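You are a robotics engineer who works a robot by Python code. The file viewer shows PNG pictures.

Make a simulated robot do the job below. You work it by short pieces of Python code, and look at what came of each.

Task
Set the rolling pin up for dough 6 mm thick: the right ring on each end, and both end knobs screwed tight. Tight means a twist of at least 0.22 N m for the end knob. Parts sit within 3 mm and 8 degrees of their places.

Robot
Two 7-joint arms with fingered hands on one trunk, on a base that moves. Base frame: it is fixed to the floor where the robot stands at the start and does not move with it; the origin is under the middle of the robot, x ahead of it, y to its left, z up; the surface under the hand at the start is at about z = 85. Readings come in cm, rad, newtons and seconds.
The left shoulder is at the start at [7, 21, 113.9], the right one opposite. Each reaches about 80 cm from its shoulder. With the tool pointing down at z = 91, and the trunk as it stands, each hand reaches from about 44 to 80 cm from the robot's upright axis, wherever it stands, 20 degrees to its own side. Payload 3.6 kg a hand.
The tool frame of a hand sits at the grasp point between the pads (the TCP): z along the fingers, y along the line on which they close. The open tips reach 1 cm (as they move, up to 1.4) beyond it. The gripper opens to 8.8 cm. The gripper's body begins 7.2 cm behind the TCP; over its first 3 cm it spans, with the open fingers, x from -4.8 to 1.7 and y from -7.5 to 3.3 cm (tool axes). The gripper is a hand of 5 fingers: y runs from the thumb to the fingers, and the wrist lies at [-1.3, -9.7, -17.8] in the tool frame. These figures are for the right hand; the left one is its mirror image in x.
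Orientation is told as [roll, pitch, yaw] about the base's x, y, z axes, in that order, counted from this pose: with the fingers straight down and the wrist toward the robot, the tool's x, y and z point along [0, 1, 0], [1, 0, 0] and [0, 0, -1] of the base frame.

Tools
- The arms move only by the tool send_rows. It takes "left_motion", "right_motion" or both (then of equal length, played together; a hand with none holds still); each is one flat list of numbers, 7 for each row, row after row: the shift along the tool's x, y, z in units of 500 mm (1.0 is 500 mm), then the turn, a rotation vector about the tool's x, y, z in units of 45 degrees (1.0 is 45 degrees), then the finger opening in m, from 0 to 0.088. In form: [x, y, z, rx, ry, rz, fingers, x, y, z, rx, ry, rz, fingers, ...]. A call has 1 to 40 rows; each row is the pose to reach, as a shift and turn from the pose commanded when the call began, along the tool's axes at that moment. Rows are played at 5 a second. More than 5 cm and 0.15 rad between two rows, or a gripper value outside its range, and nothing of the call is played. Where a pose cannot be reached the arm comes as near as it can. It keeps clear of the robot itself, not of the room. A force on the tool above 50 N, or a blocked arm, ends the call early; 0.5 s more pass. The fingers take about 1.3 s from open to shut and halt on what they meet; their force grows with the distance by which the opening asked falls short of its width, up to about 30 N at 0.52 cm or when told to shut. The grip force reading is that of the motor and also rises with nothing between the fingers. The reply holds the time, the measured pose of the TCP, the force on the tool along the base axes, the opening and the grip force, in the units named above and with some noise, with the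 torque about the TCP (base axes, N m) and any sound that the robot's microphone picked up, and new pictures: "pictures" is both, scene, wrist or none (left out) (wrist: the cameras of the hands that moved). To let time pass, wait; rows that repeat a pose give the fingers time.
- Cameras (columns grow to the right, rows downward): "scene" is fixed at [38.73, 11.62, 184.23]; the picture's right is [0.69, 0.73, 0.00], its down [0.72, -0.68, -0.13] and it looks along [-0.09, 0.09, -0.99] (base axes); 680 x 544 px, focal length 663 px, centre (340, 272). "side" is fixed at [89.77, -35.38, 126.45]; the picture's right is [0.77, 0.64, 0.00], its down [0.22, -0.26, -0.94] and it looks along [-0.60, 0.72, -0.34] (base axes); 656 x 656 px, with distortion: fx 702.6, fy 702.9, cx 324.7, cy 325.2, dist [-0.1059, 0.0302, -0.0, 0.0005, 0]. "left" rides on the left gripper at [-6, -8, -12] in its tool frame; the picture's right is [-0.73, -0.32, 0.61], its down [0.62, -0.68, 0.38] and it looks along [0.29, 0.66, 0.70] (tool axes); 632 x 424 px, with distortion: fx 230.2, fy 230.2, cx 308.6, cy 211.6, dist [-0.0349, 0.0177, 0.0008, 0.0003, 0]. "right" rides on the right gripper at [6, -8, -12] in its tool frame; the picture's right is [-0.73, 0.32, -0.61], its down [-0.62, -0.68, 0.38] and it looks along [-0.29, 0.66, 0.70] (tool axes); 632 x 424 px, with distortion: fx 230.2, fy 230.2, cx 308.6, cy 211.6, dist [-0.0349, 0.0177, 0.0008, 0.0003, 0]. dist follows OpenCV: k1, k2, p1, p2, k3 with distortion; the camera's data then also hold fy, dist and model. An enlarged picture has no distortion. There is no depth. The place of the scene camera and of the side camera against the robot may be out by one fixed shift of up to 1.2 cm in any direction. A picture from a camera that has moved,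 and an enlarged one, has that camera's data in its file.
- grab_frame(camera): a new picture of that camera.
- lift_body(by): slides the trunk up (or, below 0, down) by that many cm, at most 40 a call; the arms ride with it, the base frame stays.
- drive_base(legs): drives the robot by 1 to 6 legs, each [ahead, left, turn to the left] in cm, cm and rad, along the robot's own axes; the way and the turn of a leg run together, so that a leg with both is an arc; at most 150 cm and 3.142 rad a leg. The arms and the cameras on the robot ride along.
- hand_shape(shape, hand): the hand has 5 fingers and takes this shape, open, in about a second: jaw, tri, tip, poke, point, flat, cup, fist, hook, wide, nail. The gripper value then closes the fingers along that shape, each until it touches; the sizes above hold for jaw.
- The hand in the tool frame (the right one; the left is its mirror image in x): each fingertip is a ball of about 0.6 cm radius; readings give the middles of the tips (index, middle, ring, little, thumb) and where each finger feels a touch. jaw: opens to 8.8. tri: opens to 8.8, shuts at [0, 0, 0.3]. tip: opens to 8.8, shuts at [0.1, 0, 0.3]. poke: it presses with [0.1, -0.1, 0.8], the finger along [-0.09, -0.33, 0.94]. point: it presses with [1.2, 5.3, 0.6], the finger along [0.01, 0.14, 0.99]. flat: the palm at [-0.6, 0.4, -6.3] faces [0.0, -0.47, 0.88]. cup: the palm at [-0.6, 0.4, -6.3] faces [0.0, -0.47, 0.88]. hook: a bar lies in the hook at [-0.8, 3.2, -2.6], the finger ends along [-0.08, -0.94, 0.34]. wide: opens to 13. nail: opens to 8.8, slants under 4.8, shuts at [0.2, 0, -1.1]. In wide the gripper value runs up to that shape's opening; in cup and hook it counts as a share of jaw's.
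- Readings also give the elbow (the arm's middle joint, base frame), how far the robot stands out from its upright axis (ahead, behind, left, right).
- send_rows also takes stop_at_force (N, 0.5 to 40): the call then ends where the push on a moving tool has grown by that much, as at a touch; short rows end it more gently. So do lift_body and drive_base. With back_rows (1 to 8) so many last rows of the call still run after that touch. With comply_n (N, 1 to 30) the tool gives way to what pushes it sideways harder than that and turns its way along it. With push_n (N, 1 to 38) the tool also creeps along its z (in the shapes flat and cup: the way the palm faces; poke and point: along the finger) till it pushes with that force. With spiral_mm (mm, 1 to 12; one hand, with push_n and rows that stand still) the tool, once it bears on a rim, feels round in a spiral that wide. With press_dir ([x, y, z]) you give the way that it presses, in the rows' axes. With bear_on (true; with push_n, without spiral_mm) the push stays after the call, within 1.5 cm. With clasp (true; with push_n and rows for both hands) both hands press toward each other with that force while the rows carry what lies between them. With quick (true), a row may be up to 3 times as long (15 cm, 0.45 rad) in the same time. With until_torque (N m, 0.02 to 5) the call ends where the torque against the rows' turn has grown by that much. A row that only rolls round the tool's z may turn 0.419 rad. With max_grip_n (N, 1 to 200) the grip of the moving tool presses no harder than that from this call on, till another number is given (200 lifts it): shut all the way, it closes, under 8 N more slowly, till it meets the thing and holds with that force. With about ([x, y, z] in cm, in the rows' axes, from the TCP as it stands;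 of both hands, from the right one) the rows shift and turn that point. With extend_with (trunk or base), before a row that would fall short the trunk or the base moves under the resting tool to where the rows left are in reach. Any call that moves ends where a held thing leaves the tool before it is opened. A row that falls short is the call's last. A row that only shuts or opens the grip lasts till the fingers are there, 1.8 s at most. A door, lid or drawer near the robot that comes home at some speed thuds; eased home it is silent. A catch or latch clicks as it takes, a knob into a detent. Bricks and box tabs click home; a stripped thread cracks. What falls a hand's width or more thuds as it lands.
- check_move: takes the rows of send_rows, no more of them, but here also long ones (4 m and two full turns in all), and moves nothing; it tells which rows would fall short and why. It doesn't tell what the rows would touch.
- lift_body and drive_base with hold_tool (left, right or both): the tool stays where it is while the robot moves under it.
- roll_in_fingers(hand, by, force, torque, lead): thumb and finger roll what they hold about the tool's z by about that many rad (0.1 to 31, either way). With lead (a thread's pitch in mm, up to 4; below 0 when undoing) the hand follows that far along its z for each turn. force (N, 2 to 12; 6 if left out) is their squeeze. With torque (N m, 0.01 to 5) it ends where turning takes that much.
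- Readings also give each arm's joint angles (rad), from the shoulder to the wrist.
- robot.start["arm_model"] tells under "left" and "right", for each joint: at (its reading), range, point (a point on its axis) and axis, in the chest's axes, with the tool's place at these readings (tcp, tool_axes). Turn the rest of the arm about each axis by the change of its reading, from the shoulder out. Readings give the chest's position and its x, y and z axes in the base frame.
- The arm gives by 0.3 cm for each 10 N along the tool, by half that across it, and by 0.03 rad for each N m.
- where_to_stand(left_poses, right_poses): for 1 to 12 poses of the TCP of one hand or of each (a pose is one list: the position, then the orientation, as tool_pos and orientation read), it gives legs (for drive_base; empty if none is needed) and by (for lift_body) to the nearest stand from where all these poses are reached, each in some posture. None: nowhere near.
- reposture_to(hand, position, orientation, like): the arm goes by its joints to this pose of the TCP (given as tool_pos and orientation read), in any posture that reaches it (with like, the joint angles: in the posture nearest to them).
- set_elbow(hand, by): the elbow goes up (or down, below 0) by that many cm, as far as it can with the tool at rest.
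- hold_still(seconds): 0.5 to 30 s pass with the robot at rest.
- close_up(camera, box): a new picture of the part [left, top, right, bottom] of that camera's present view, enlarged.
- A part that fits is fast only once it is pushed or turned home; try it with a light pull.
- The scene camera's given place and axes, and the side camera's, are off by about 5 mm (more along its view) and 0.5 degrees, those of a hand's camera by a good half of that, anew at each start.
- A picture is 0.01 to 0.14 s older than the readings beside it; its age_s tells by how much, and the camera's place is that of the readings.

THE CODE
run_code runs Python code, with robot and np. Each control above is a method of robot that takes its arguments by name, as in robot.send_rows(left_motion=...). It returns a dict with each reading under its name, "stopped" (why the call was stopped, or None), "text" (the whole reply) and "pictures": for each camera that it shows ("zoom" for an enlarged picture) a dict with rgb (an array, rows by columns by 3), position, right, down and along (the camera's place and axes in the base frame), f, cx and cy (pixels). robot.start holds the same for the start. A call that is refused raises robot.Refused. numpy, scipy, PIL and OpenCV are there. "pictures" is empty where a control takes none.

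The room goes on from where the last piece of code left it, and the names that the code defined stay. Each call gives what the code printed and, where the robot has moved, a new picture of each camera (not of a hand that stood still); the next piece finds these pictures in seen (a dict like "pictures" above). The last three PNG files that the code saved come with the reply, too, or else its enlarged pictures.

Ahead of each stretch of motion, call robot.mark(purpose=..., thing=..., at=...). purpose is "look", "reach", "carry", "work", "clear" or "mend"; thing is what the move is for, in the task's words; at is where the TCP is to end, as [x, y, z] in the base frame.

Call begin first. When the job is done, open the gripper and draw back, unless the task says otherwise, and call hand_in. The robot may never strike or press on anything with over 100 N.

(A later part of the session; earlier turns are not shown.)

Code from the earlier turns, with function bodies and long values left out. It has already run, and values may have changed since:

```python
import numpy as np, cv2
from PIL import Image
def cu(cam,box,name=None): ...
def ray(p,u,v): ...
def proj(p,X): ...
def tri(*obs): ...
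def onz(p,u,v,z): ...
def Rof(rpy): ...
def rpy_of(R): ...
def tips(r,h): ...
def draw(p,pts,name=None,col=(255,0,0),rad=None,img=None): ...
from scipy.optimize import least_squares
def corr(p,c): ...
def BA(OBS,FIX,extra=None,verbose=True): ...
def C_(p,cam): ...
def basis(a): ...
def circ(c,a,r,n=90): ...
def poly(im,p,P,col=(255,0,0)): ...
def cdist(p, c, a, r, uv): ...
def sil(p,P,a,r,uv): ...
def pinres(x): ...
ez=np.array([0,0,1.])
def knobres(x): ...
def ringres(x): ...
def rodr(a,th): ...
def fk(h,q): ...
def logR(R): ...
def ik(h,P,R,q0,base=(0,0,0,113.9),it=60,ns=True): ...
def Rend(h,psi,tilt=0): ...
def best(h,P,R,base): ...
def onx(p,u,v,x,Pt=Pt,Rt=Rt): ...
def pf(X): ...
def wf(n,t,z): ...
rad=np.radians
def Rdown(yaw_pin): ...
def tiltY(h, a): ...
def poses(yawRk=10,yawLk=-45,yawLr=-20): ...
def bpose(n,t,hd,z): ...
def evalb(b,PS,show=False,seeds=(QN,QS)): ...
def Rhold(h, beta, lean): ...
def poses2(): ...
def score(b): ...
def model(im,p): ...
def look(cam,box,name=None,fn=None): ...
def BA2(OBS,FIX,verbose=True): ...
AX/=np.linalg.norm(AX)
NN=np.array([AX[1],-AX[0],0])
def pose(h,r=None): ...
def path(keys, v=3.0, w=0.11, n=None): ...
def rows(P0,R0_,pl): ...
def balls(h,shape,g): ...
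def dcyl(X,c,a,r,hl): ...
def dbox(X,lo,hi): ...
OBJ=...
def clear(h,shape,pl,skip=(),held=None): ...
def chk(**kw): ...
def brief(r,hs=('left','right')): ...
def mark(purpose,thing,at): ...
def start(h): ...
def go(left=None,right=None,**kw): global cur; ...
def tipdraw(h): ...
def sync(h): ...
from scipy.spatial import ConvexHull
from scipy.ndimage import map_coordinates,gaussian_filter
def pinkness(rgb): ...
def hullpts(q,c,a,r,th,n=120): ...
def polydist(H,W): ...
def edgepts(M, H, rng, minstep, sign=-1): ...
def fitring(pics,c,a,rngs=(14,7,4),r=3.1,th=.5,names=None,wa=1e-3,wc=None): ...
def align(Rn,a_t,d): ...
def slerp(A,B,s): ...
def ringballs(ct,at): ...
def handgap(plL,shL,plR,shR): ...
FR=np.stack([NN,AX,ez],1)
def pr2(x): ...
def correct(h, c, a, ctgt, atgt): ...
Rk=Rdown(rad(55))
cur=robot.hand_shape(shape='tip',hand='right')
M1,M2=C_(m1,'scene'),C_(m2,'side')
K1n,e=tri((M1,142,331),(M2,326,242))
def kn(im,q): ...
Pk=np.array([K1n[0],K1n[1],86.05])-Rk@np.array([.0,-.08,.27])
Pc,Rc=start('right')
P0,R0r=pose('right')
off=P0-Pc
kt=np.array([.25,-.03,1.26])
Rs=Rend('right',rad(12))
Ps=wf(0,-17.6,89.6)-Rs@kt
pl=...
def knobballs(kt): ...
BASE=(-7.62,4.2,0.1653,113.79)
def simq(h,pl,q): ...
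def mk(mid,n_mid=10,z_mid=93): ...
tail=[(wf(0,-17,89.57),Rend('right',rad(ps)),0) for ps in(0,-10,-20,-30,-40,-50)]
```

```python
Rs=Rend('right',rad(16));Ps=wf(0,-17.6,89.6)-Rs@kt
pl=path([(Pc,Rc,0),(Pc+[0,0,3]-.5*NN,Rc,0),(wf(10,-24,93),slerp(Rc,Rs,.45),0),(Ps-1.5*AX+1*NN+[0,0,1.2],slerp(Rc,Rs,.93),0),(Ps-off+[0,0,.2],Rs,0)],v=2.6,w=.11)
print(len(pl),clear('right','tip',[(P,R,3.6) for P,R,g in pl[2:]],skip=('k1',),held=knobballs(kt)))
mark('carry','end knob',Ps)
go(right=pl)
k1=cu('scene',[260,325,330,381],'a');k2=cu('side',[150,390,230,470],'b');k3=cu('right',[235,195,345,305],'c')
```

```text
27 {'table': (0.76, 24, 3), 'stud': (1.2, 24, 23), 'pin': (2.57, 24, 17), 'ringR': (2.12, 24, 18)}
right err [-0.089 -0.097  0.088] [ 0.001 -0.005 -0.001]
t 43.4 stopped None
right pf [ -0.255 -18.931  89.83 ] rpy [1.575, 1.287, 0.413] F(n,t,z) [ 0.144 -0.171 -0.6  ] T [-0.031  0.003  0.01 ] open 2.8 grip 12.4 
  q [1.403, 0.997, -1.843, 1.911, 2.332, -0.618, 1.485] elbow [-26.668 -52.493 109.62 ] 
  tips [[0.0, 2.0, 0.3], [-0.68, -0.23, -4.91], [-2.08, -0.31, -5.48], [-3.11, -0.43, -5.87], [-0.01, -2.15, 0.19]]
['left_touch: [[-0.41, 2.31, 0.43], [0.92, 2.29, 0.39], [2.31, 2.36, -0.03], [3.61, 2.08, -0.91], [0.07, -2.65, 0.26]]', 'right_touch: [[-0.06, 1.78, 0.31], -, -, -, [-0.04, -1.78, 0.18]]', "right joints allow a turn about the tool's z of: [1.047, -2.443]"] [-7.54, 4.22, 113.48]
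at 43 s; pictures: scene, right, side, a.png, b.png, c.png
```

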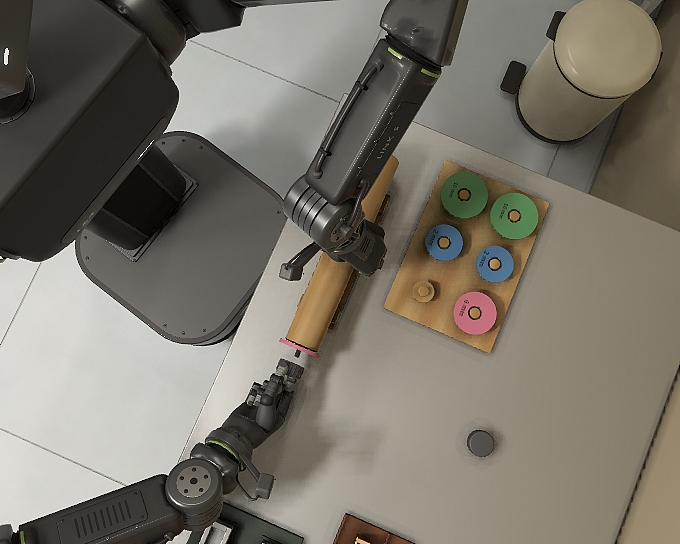

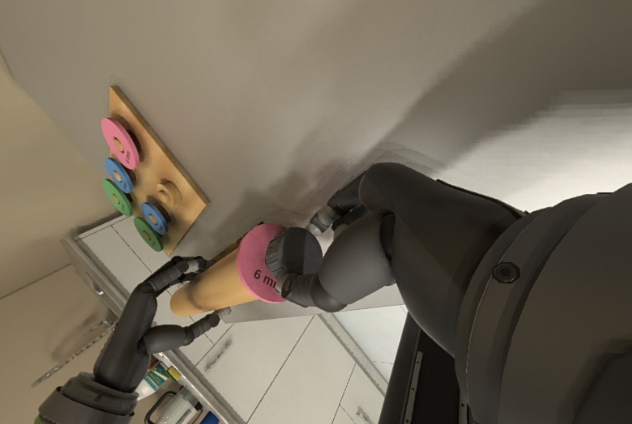

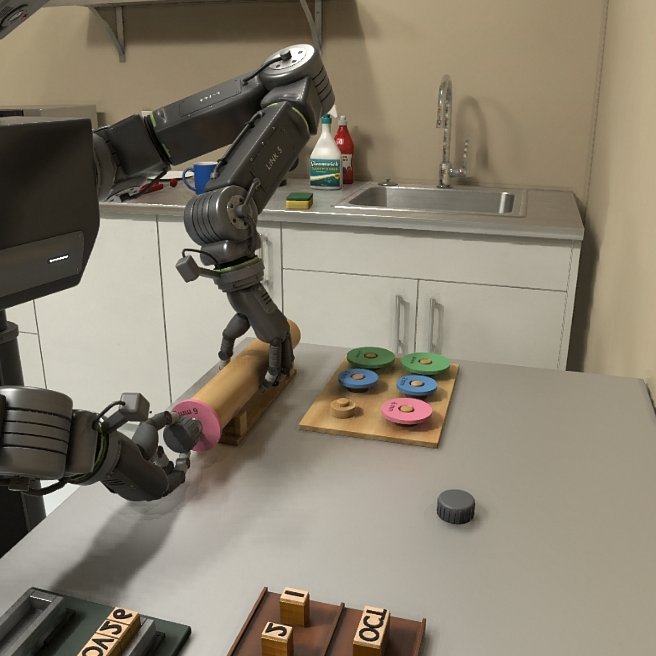

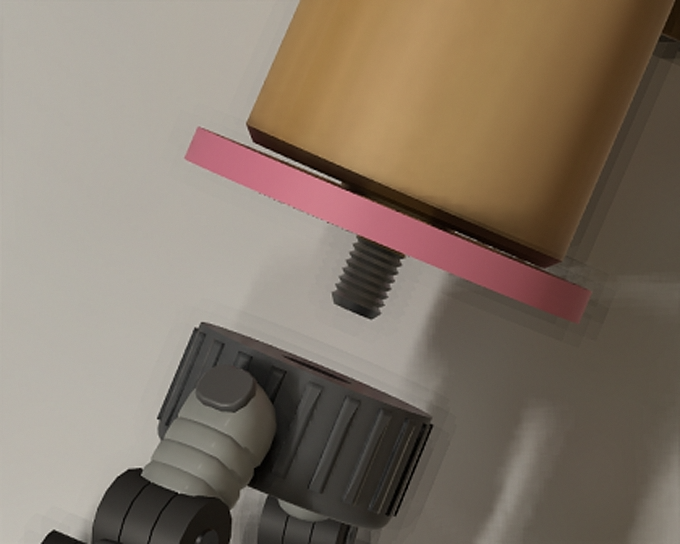

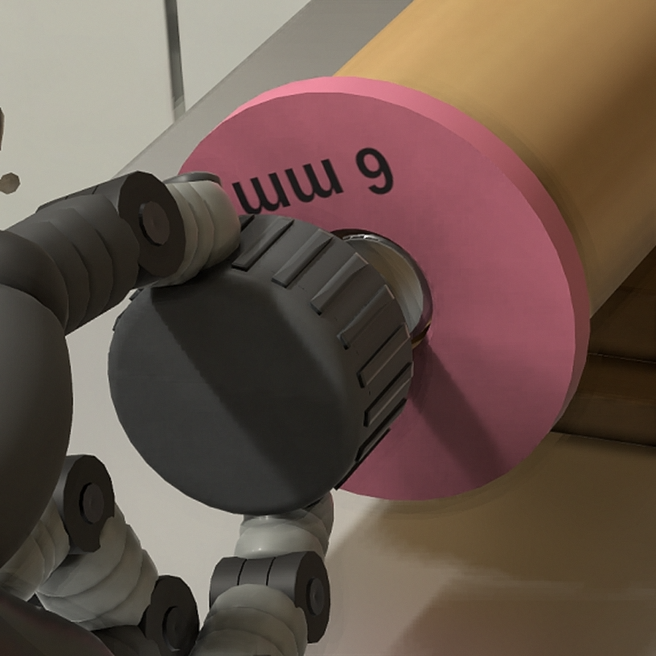

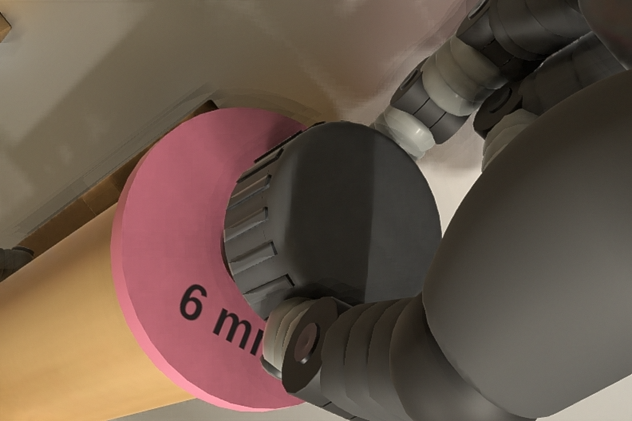

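```python
PROF=[(0,1.77),(.15,1.825),(1.5,1.825),(1.62,1.78),(1.73,1.69),(1.8,1.55)]
def khull(q,c,a,prof=None):   # c: centre of the open face, a: from the closed side toward the open face
    P=np.concatenate([proj(q,circ(c-a*z,a,r,72)[:-1]) for z,r in (prof or PROF)]);return P[ConvexHull(P).vertices]
def dark(rgb): return gaussian_filter(-np.log(rgb[...,0].astype(float)+10),.7)
def fitknob(pics,c,a,rngs=(16,8,4),names=None,wa=1e-3,wc=None):
    c=np.array(c,float);a=np.array(a,float);Ms=[dark(q['rgb']) for q in pics];a_0=a.copy();c_0=c.copy()
    for rng in rngs:
        E=[edgepts(M,khull(q,c,a),rng,.2) for q,M in zip(pics,Ms)];u,v=basis(a)
        def un(x): aa=a+x[3]*u+x[4]*v;return c+x[:3],aa/np.linalg.norm(aa)
        def res(x):
            cc,aa=un(x)
            return np.concatenate([polydist(khull(q,cc,aa),e) for q,e in zip(pics,E) if len(e)]+[(aa-a_0)*wa]+([wc@(cc-c_0)] if wc is not None else []))
        s=least_squares(res,np.zeros(5),loss='cauchy',f_scale=1.2,x_scale=[.1,.1,.1,.03,.03]);c,a=un(s.x)
    for i,(q,e) in enumerate(zip(pics,E)):
        d=polydist(khull(q,c,a),e);print(' pts',len(e),'inl',int((abs(d)<2).sum()),'med',round(float(np.median(abs(d))),2))
        if names and names[i]:
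            im=np.ascontiguousarray(q['rgb'].copy());cv2.polylines(im,[(khull(q,c,a)*16).astype(np.int32)],True,(255,255,0),1,cv2.LINE_AA,4);poly(im,q,circ(c,a,.5),(0,255,0))
            for w in e: cv2.circle(im,(int(w[0]),int(w[1])),1,(0,0,255),-1)
            Image.fromarray(im).save(names[i]+'.png')
    return c,a
print('on table',fitknob([M1,M2],np.r_[K1n[:2],85.07],-ez))
K1,K2,K3=C_(k1,'scene'),C_(k2,'side'),C_(k3,'right');P0,R0r=pose('right')
c,a=fitknob([K1,K2],P0+R0r@kt,AX,names=['a','b']);print('knob',pf(c),a@FR,'tool',(c-P0)@R0r,a@R0r)
c3,a3=fitknob([K3],c,a,names=['c']);print('knob hc',pf(c3),a3@FR)
cr,ar=fitring([K1,K2],wf(0,-15.2,89.55),AX);print('ring',pf(cr),ar@FR)
cr3,ar3=fitring([K3],cr,AX);print('ring hc',pf(cr3),ar3@FR)
print('stud tip',pf(onz(K1,355,313,89.58)),pf(onz(K1,380,244,89.58)),'hole',pf(onz(K1,316,367,pf(c)[2])))
g=K1['rgb'].astype(float).mean(2)
for nn in(-.37,.37,0):
    tt=np.arange(-16.4,-15.55,.005);W=proj(K1,np.array([wf(nn,t,89.58+(.4 if nn==0 else 0)) for t in tt]));v=map_coordinates(g,[W[:,1]-.5,W[:,0]-.5],order=1);v-=gaussian_filter(v,25)
    ps=np.arange(.08,.3,.001);print(nn,ps[np.argmax([abs((v*np.exp(2j*np.pi*tt/p)).sum()) for p in ps])])
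```

```text
pts 134 inl 129 med 0.85
 pts 122 inl 115 med 0.67
on table (array([57.227,  6.665, 85.087]), array([-0.017,  0.015, -1.   ]))
 pts 100 inl 96 med 0.23
 pts 89 inl 83 med 0.5
knob [ -0.119 -17.512  89.971] [-0.017  1.     0.01 ] tool [ 0.167 -0.096  1.42 ] [-0.015 -0.014  1.   ]
 pts 82 inl 79 med 0.31
knob hc [  0.073 -17.846  89.937] [-0.028  0.997 -0.071]
 pts 140 inl 135 med 0.26
 pts 98 inl 85 med 0.5
ring [ -0.011 -15.238  89.526] [-0.011  1.    -0.002]
 pts 89 inl 87 med 0.2
ring hc [  0.163 -15.537  89.502] [-0.007  1.     0.007]
stud tip [  0.043 -16.57   89.58 ] [ -0.022 -15.522  89.58 ] hole [ -0.141 -17.486  89.971]
-0.37 0.12500000000000006
0.37 0.12600000000000006
0 0.12600000000000006
at 43 s; pictures: a.png, b.png, c.png
```

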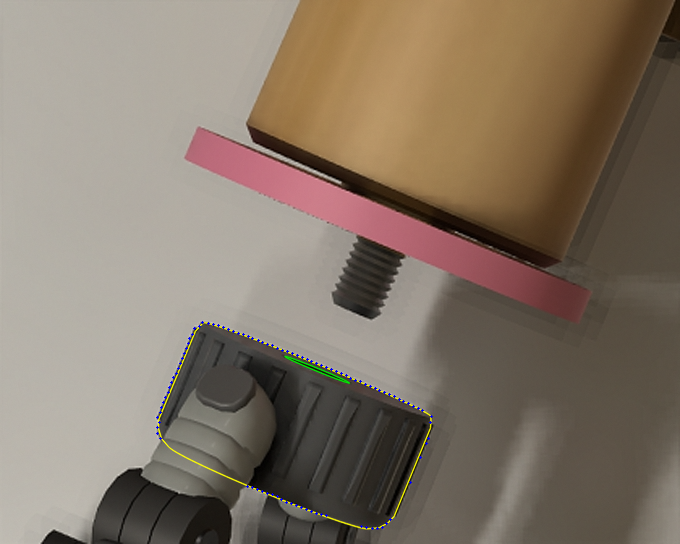

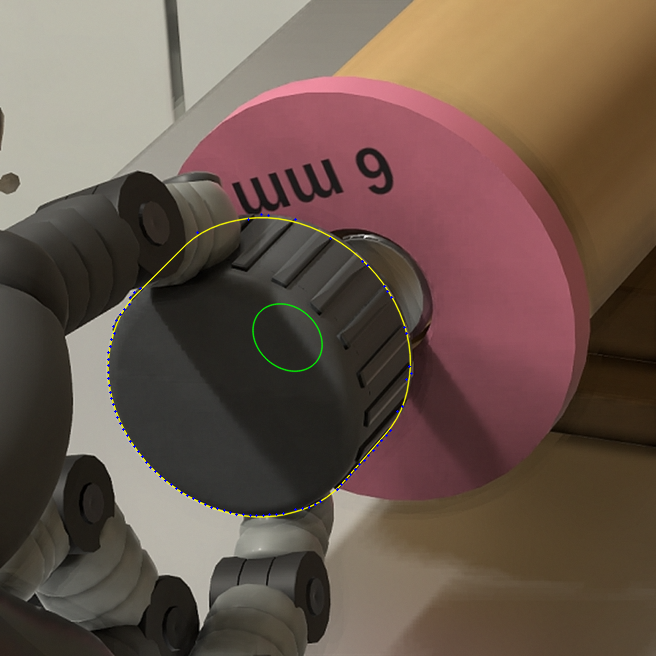

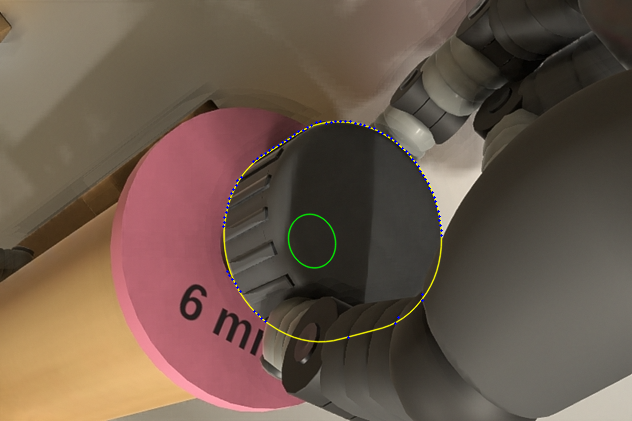

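```python
Pc,Rc=start('right')
d=wf(0.01,pf(c)[1],89.57)-c;print(d@FR)
pl=[(Pc+d*.7+.15*AX,Rc,0)]+[(Pc+d+AX*s_,Rc,0) for s_ in(.35,.55,.72,.87,1.0,1.12,1.24,1.36,1.48,1.6,1.72,1.84)]
mark('carry','end knob',Pc+d+AX*1.2)
go(right=pl,stop_at_force=3)
def knobR(tg=None,names=('a','b'),c0=None):
    global K1,K2
    k1=cu('scene',[260,325,330,381]);k2=cu('side',[150,390,230,470]);K1,K2=C_(k1,'scene'),C_(k2,'side');P0,R0r=pose('right')
    c,a=fitknob([K1,K2],P0+R0r@np.array([.15,-.08,1.42]) if c0 is None else c0,AX,names=names);print('knob',pf(c),a@FR,'tool',(c-P0)@R0r,a@R0r)
    cr,ar=fitring([K1,K2],wf(0,-15.2,89.55),AX);print('ring',pf(cr),ar@FR,'gap',(cr-c)@AX-.25)
    return c,a,cr
c,a,cr=knobR()
```

```text
[ 0.129  0.    -0.401]
right err [-0.156 -0.089  0.069] [-0.001 -0.004 -0.   ]
t 46.9 stopped stopped in row 13 (right hand): the force on the tool changed by as much as was asked; the commanded pose now lies on the row's line, as far along as the tool got
right pf [ -0.192 -17.083  89.41 ] rpy [1.568, 1.288, 0.407] F(n,t,z) [ 0.283 -1.104 -0.5  ] T [-0.046 -0.056 -0.02 ] open 2.77 grip 12.3 
  q [1.415, 0.951, -1.88, 1.92, 2.316, -0.559, 1.515] elbow [-25.555 -51.613 109.8  ] 
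  tips [[-0.09, 1.8, 0.33], [-0.68, -0.23, -4.91], [-2.08, -0.31, -5.48], [-3.11, -0.43, -5.87], [-0.01, -2.15, 0.19]]
['left_touch: [[-0.37, 2.31, 0.36], [0.95, 2.33, 0.35], [2.28, 2.32, 0.0], [3.56, 2.11, -0.87], [-0.02, -2.71, 0.28]]', 'right_touch: [[0.03, 1.55, 0.24], -, -, -, [0.03, -1.9, 0.32]]', "right joints allow a turn about the tool's z of: [1.222, -2.618]", "stopped in row 13 (right hand): the force on the tool changed by as much as was asked; the commanded pose now lies on the row's line, as far along as the tool got"] [-7.58, 4.24, 113.71]
 pts 104 inl 96 med 0.53
 pts 85 inl 82 med 0.6
knob [ -0.012 -15.768  89.566] [ 0.003  1.    -0.001] tool [ 0.216 -0.101  1.315] [0.003 0.001 1.   ]
 pts 140 inl 131 med 0.27
 pts 94 inl 79 med 0.46
ring [ -0.025 -15.242  89.525] [-0.011  1.    -0.002] gap 0.2753890155830837
at 47 s; pictures: scene, right, side, a.png, b.png
```

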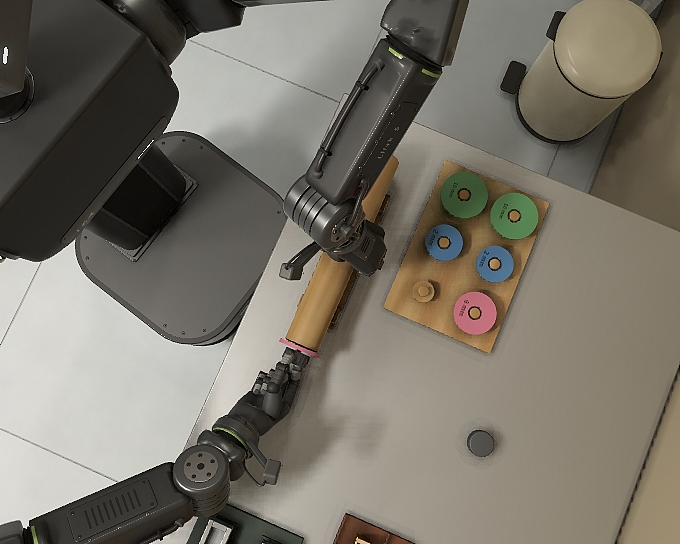

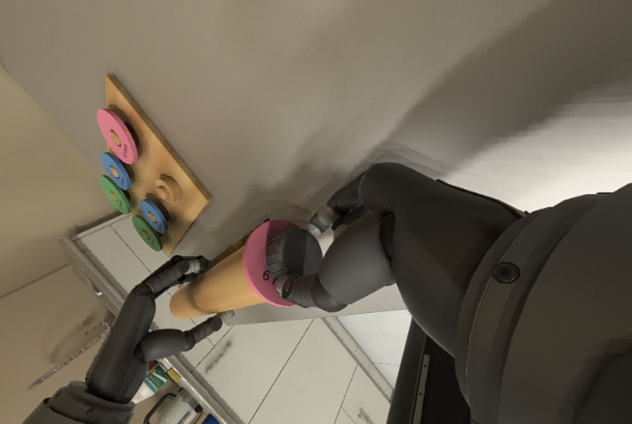

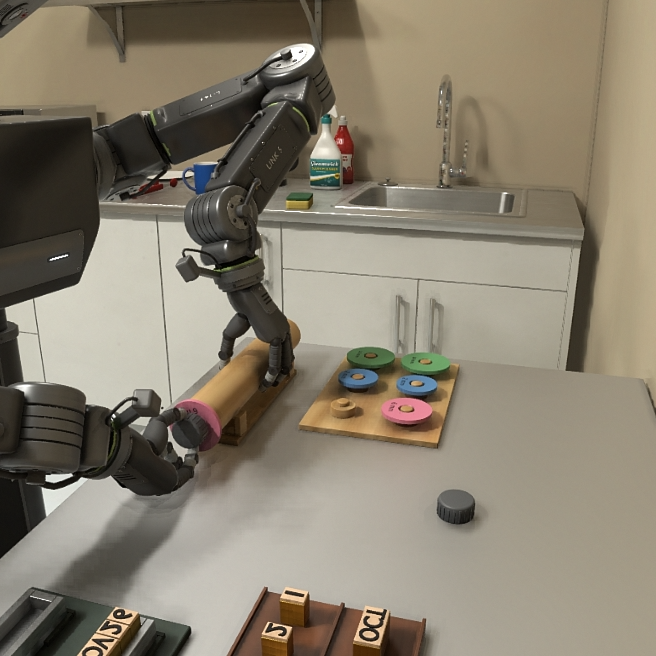

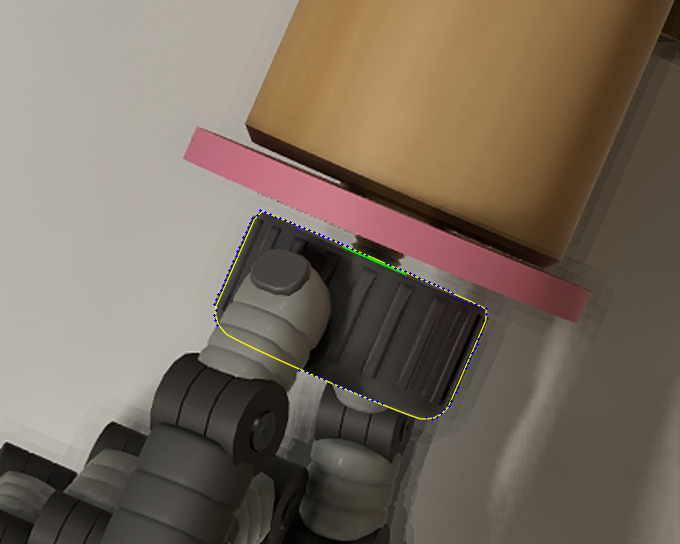

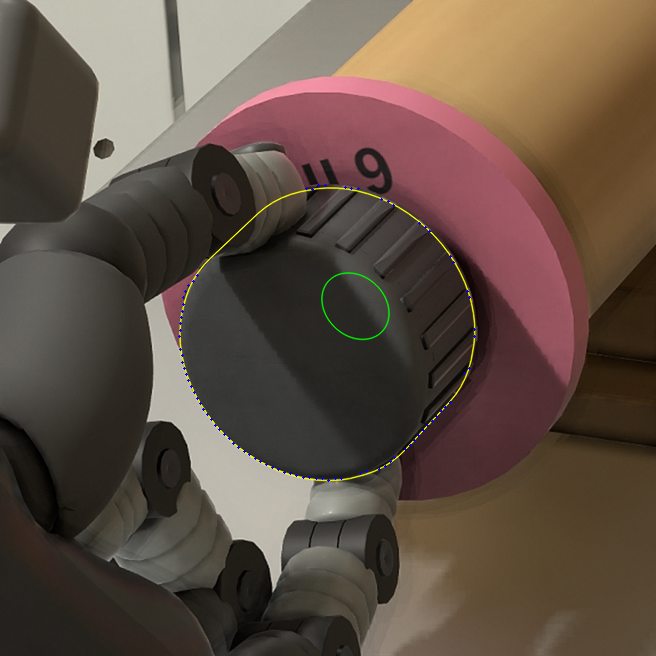

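```python
mark('work','end knob',pose('right')[0]+.125*AX)
cur=robot.roll_in_fingers(hand='right',by=6.3,lead=1.25,torque=0.3);sync('right');brief(cur)
c,a,cr=knobR()
```

```text
t 69.3 stopped None
left pf [ 0.337 -1.044 89.51 ] rpy [0.004, 0.349, 0.399] F(n,t,z) [ 1.348 -0.913  0.1  ] T [-0.022 -0.001 -0.17 ] open 3.59 grip 25.1 
  q [-1.07, 2.55, 0.874, 2.276, 1.323, -1.091, 1.913] elbow [ -1.485  25.134 124.86 ] 
  tips [[-0.38, 2.6, 0.36], [0.94, 2.53, 0.23], [2.38, 2.62, 0.0], [3.59, 2.3, -1.05], [0.0, -3.01, 0.11]]
right pf [ -0.072 -17.081  89.35 ] rpy [1.572, 1.288, 0.413] F(n,t,z) [ 0.155 -0.395  1.   ] T [-0.026 -0.01   0.   ] open 3.13 grip 0.1 
  q [1.414, 0.949, -1.88, 1.92, 2.314, -0.555, 1.515] elbow [-25.471 -51.846 109.77 ] 
  tips [[0.83, 2.28, 0.37], [-0.76, -0.16, -4.31], [-2.18, -0.43, -4.99], [-3.13, -0.45, -5.52], [-0.88, -2.5, 0.24]]
['left_touch: [[-0.43, 2.26, 0.32], [0.9, 2.29, 0.34], [2.32, 2.24, 0.02], [3.59, 1.97, -0.89], [-0.04, -2.68, 0.22]]', 'fingers rolled: 6.301', 'strokes: 11'] [-7.61, 4.22, 113.72]
 pts 69 inl 68 med 0.25
 pts 88 inl 82 med 0.48
knob [ -0.019 -15.633  89.582] [ 0.003  1.    -0.003] tool [ 0.117 -0.207  1.448] [0.003 0.004 1.   ]
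 pts 140 inl 129 med 0.49
 pts 97 inl 80 med 0.28
ring [ -0.017 -15.27   89.526] [-0.004  1.    -0.003] gap 0.11251433581834575
at 69 s; pictures: scene, right, side, a.png, b.png
```

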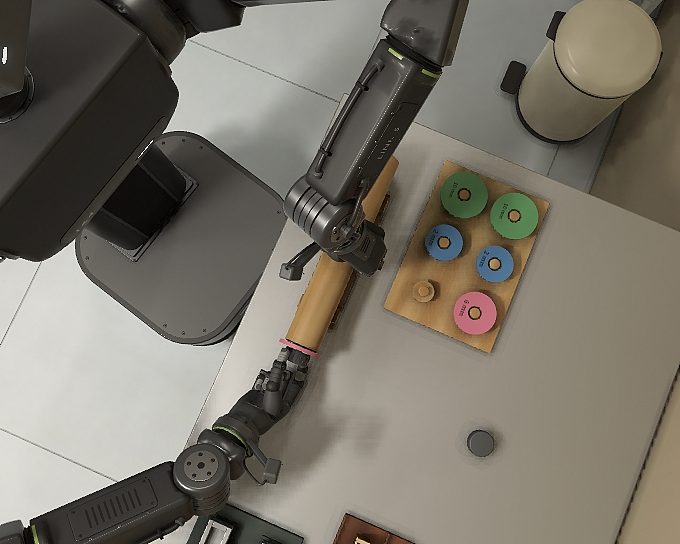

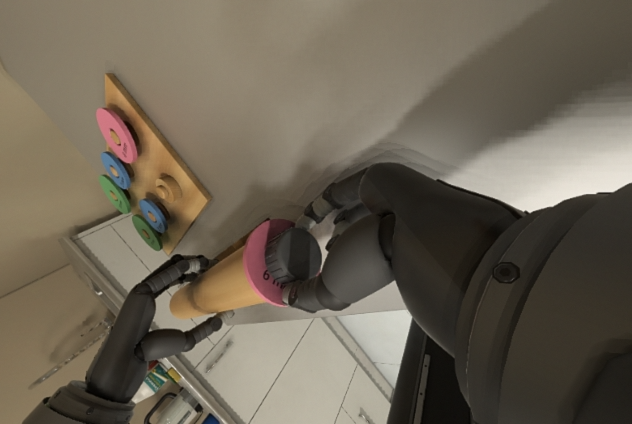

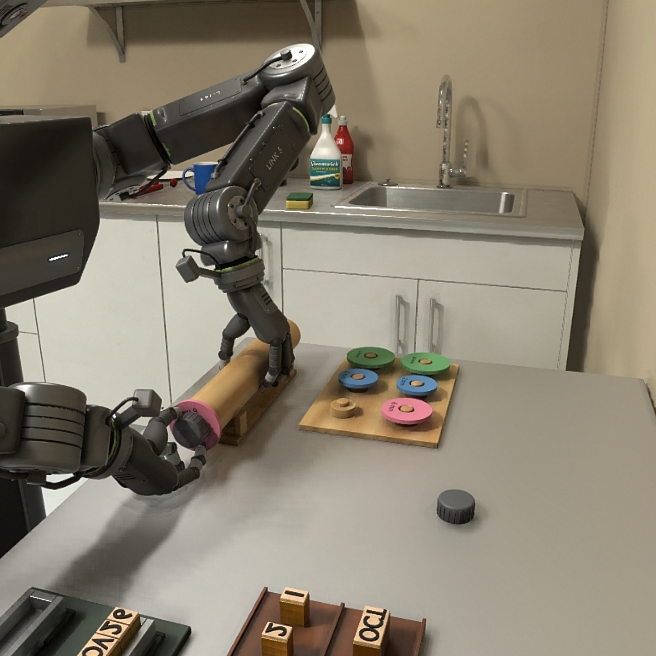

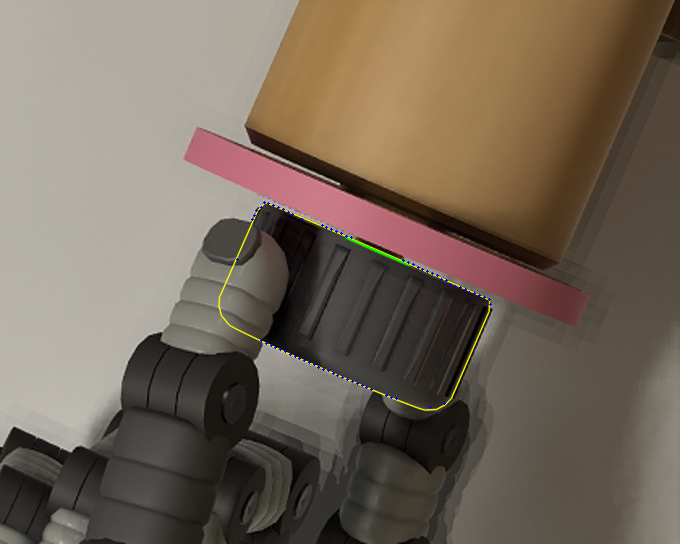

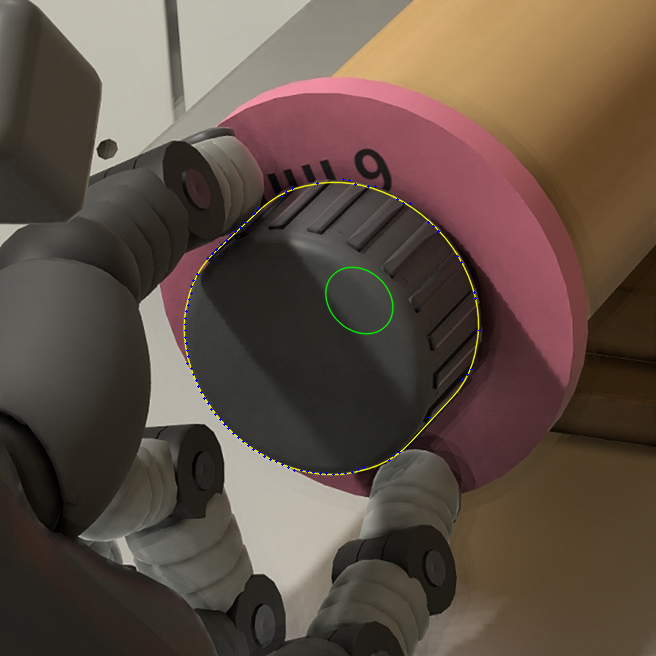

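```python
mark('work','end knob',pose('right')[0]+.2*AX)
cur=robot.roll_in_fingers(hand='right',by=14,lead=1.25,torque=0.32);sync('right');brief(cur)
c,a,cr=knobR()
```

```text
t 115.3 stopped the arm was blocked (hand on something outside); the commanded pose is now the measured one
left pf [ 0.331 -1.008 89.53 ] rpy [0.005, 0.346, 0.4] F(n,t,z) [ 4.418 -1.376  0.4  ] T [ 0.022  0.001 -0.17 ] open 3.6 grip 24.9 
  q [-1.072, 2.553, 0.873, 2.269, 1.325, -1.089, 1.909] elbow [ -1.352  25.24  124.76 ] 
  tips [[-0.54, 2.54, 0.39], [0.94, 2.53, 0.23], [2.21, 2.57, 0.01], [3.59, 2.3, -1.05], [0.0, -3.01, 0.11]]
right pf [ -0.015 -16.8    90.67 ] rpy [1.56, -0.119, 0.407] F(n,t,z) [ 0.295  1.18  -0.5  ] T [-0.008 -0.018 -0.02 ] open 4.06 grip 0.2 
  q [0.175, 0.723, -0.604, 1.888, 2.36, -0.515, -0.182] elbow [-37.12  -44.731  90.33 ] 
  tips [[0.03, 2.59, 0.35], [-0.69, -0.27, -3.98], [-2.11, -0.6, -4.67], [-3.03, -0.7, -5.23], [0.03, -2.7, 0.16]]
['left_touch: [[-0.5, 2.18, 0.33], [0.89, 2.21, 0.19], [2.26, 2.29, 0.07], [3.43, 2.01, -0.89], [0.01, -2.66, 0.23]]', 'the right wrist leant on something, up to 19 N', 'stops so far: 1', 'stopped: the arm was blocked (hand on something outside); the commanded pose is now the measured one', 'fingers rolled: 10.018', 'strokes: 16'] [-7.91, 4.22, 113.77]
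 pts 91 inl 81 med 0.84
 pts 16 inl 12 med 1.01
knob [  0.046 -15.375  90.825] [-0.004  1.    -0.01 ] tool [0.163 0.075 1.423] [ 0.001 -0.008  1.   ]
 pts 137 inl 117 med 0.5
 pts 99 inl 95 med 0.49
ring [ -0.02  -15.168  89.53 ] [0.003 1.    0.003] gap -0.042972472464708755
at 115 s; pictures: scene, right, side, a.png, b.png
```

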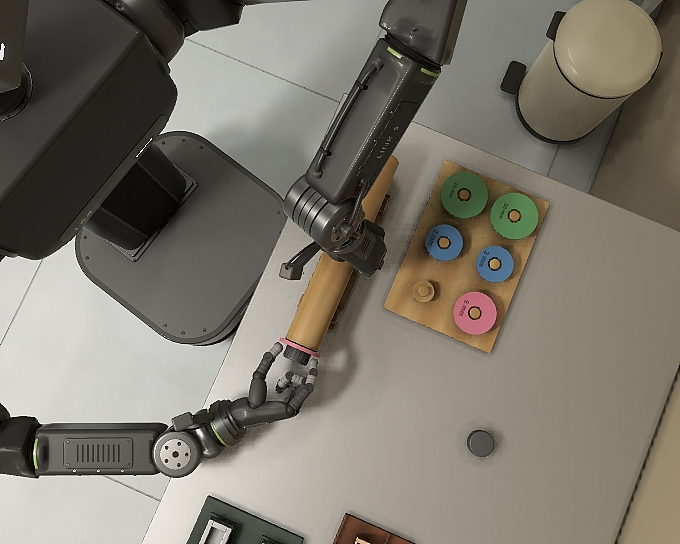

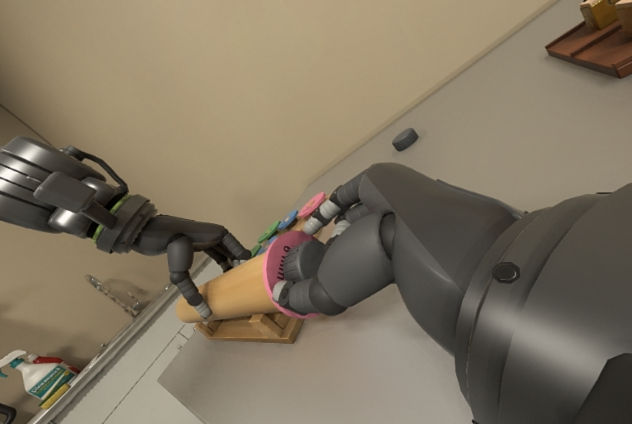

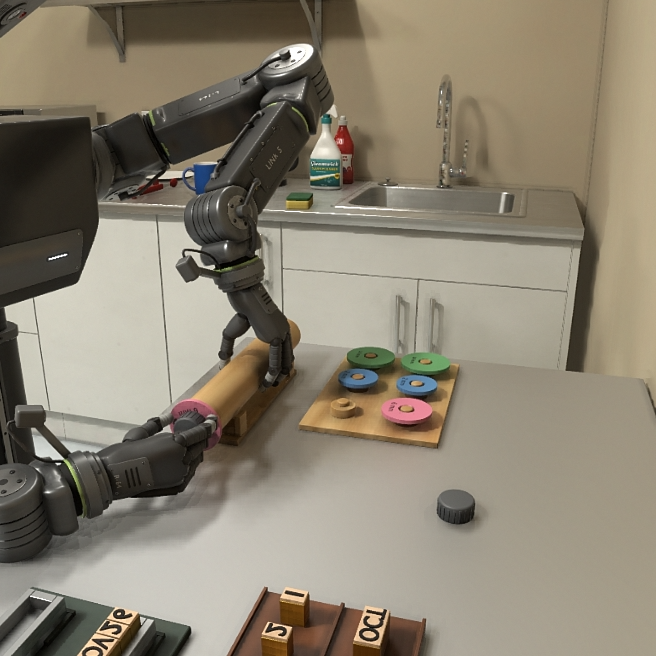

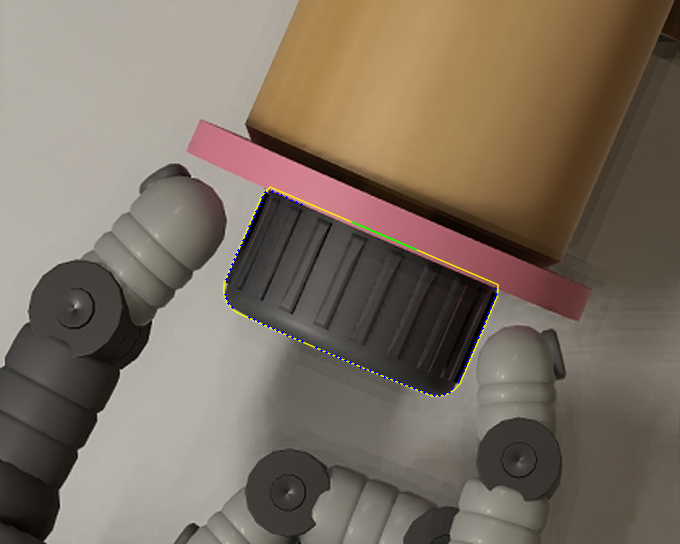

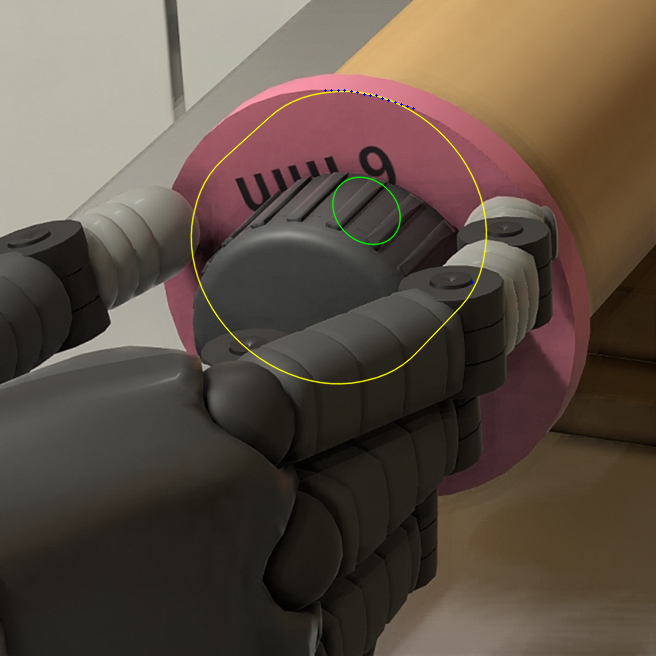

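```python
print(cur['text'])
P0,R0r=pose('right');y_=R0r[:,1];psi0=np.degrees(np.arctan2(y_@NN,-y_[2]));print(psi0)
OBJ.pop('k1',None);OBJ['knobR']=lambda X:dcyl(X,wf(0,-16.32,89.57),AX,1.85,.9)
KC=wf(-.02,-16.8,89.57)
def onaxis(ps,dz=0): R=Rend('right',rad(ps));return KC+[0,0,dz]-R@np.array([0,-.07,0]),R
pl=path([(P0,R0r,4.2),(*onaxis(85,1.1),5.8),(*onaxis(60,.9),6.0),(*onaxis(38,.45),5.4),(*onaxis(17,0),4.6)],v=1.5,w=.13)
for p_ in pl: print(clear('right','tip',[p_],skip=('pin','stud')))
print(chk(right_motion=rows(P0,R0r,pl+[(*onaxis(ps),0) for ps in(10,0,-10,-20,-30)])))
```

```text
time_s: 115.3
left_tool_pos: [28.95, 21.63, 89.53]
left_orientation: [0.005, 0.346, 0.4]
left_contact_force: [4.6, 0.5, 0.4]
left_wrist_torque: [0.02, 0.01, -0.17]
left_opening: 3.6
left_grip_force: 24.9
left_shape: jaw
left_fingertips: [[-0.54, 2.54, 0.39], [0.94, 2.53, 0.23], [2.21, 2.57, 0.01], [3.59, 2.3, -1.05], [0.0, -3.01, 0.11]]
left_touch: [[-0.5, 2.18, 0.33], [0.89, 2.21, 0.19], [2.26, 2.29, 0.07], [3.43, 2.01, -0.89], [0.01, -2.66, 0.23]]
left_joint angles: [-1.072, 2.553, 0.873, 2.269, 1.325, -1.089, 1.909]
left_elbow: [16.94, 45.03, 124.76]
right_tool_pos: [34.93, 7.01, 90.67]
right_orientation: [1.56, -0.119, 0.407]
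right_contact_force: [-0.2, 1.2, -0.5]
right_wrist_torque: [0.0, -0.02, -0.02]
right_opening: 4.06
right_grip_force: 0.2
right_shape: tip
right_fingertips: [[0.03, 2.59, 0.35], [-0.69, -0.27, -3.98], [-2.11, -0.6, -4.67], [-3.03, -0.7, -5.23], [0.03, -2.7, 0.16]]
right_joint angles: [0.175, 0.723, -0.604, 1.888, 2.36, -0.515, -0.182]
right_elbow: [12.04, -33.4, 90.33]
the right wrist leant on something, up to 19 N
trunk travel left (down, up): [-67.3, 26.7]
robot x, y, heading: [-7.52, 4.16, 0.17]
stands out: [48.1, 26.7, 43.7, 47.9]
chest position: [-7.91, 4.22, 113.77]
chest axes: [[0.9864, 0.1643, -0.0007], [-0.1643, 0.9864, -0.0003], [0.0007, 0.0004, 1.0]]
stops so far: 1
stopped: the arm was blocked (hand on something outside); the commanded pose is now the measured one
fingers rolled: 10.018
strokes: 16
96.818231392565
{'table': (-1.41, 0, 12), 'green': (2.14, 0, 12), 'ringR': (0.39, 0, 8), 'knobR': (0.54, 0, 8)}
{'table': (-0.66, 0, 12), 'green': (2.24, 0, 12), 'ringR': (0.47, 0, 8), 'knobR': (0.98, 0, 9)}
{'table': (0.51, 0, 12), 'green': (2.49, 0, 12), 'ringR': (0.6, 0, 5), 'knobR': (1.2, 0, 9)}
{'table': (0.5, 0, 0), 'green': (2.82, 0, 12), 'ringR': (0.53, 0, 5), 'knobR': (1.29, 0, 5)}
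{'table': (0.39, 0, 0), 'ringR': (0.47, 0, 5), 'knobR': (1.17, 0, 5)}
{'table': (0.34, 0, 0), 'ringR': (0.42, 0, 5), 'knobR': (1.06, 0, 5)}
{'table': (0.33, 0, 0), 'ringR': (0.38, 0, 5), 'knobR': (0.94, 0, 5)}
{'table': (0.33, 0, 0), 'ringR': (0.34, 0, 5), 'knobR': (0.8, 0, 5)}
{'table': (0.4, 0, 0), 'ringR': (0.33, 0, 5), 'knobR': (0.69, 0, 5)}
{'table': (0.53, 0, 0), 'ringR': (0.33, 0, 5), 'knobR': (0.63, 0, 5)}
{'table': (0.57, 0, 2), 'ringR': (0.33, 0, 5), 'knobR': (0.59, 0, 5)}
{'table': (0.58, 0, 2), 'ringR': (0.33, 0, 5), 'knobR': (0.44, 0, 8)}
{'table': (0.52, 0, 3), 'ringR': (0.33, 0, 5), 'knobR': (0.34, 0, 8)}
every row is in reach
right fingertips at the last pose, as now bent (base frame): [[33.6, 6.9, 87.3], [36.1, 3.3, 90.2], [35.5, 2.2, 91.1], [35.0, 1.5, 91.7], [36.1, 7.9, 91.9]]
at 115 s; pictures: scene, side
```

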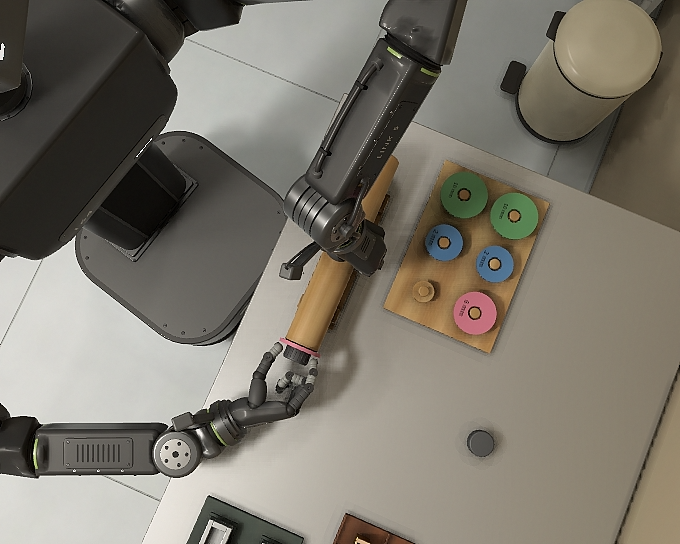

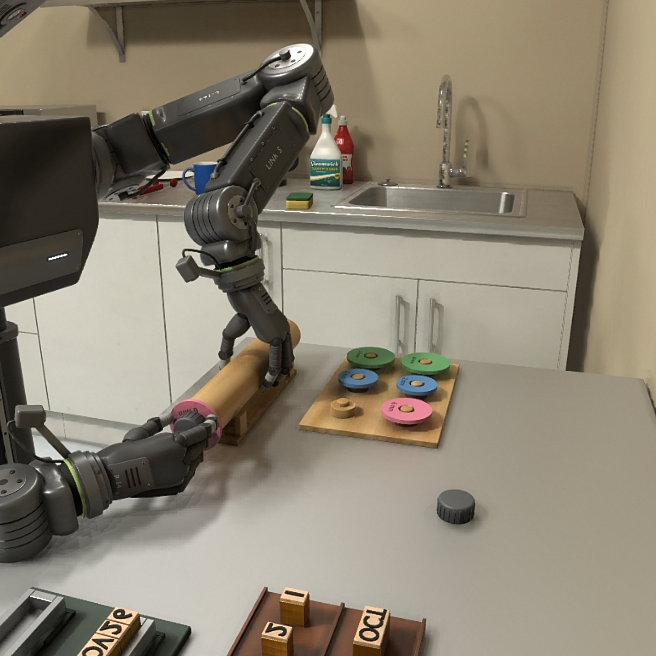

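```python
pl=path([(P0,R0r,4.2),(*onaxis(85,1.4),5.6),(*onaxis(58,1.35),5.8),(*onaxis(35,.8),5.4),(*onaxis(15,0.03),4.6)],v=1.5,w=.11)
print(clear('right','tip',pl[2:],skip=('pin','stud')))
mark('mend','end knob',pl[-1][0])
go(right=pl);brief(cur,['left'])
c,a,cr=knobR(c0=wf(0,-15.42,89.57))
```

```text
{'table': (0.49, 0, 12), 'green': (2.48, 0, 12), 'ringR': (0.33, 9, 5), 'knobR': (0.36, 12, 8)}
right err [0.139 0.098 0.108] [-0.002  0.001 -0.001]
t 118.8 stopped None
right pf [  0.137 -16.702  89.64 ] rpy [1.564, 1.31, 0.403] F(n,t,z) [0.223 0.012 0.5  ] T [ 0.005 -0.013  0.02 ] open 4.54 grip 0.0 
  q [1.265, 0.953, -1.674, 1.915, 2.155, -0.651, 1.663] elbow [-25.92  -51.826 107.45 ] 
  tips [[0.03, 2.89, 0.28], [-0.69, -0.27, -3.98], [-2.11, -0.6, -4.67], [-3.03, -0.7, -5.23], [-0.06, -2.97, 0.37]]
['left_touch: [[-0.45, 2.34, 0.44], [0.88, 2.31, 0.31], [2.28, 2.22, -0.01], [3.63, 1.99, -0.88], [-0.01, -2.75, 0.2]]', "right joints allow a turn about the tool's z of: [1.222, -2.618]", 'the right wrist leant on something, up to 12 N', 'stops so far: 1'] [-7.54, 4.31, 113.57]
t 118.8 stopped None
left pf [ 0.349 -1.016 89.51 ] rpy [0.006, 0.35, 0.4] F(n,t,z) [ 1.73  -0.534 -0.3  ] T [-0.061 -0.039 -0.14 ] open 3.6 grip 24.7 
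  q [-1.066, 2.55, 0.874, 2.276, 1.326, -1.093, 1.911] elbow [ -1.475  25.184 124.93 ] 
  tips [[-0.54, 2.54, 0.39], [0.94, 2.53, 0.23], [2.3, 2.58, 0.0], [3.59, 2.3, -1.05], [0.0, -3.01, 0.11]]
['left_touch: [[-0.45, 2.34, 0.44], [0.88, 2.31, 0.31], [2.28, 2.22, -0.01], [3.63, 1.99, -0.88], [-0.01, -2.75, 0.2]]', "right joints allow a turn about the tool's z of: [1.222, -2.618]", 'the right wrist leant on something, up to 12 N', 'stops so far: 1'] [-7.54, 4.31, 113.57]
 pts 92 inl 85 med 0.58
 pts 90 inl 73 med 1.01
knob [ -0.029 -15.413  89.595] [-0.019  1.    -0.01 ] tool [-0.172 -0.001  1.289] [-0.021  0.003  1.   ]
 pts 139 inl 108 med 0.51
 pts 86 inl 85 med 0.26
ring [ -0.024 -15.166  89.539] [0.003 1.    0.005] gap -0.0025109844602491938
at 119 s; pictures: scene, right, side, a.png, b.png
```

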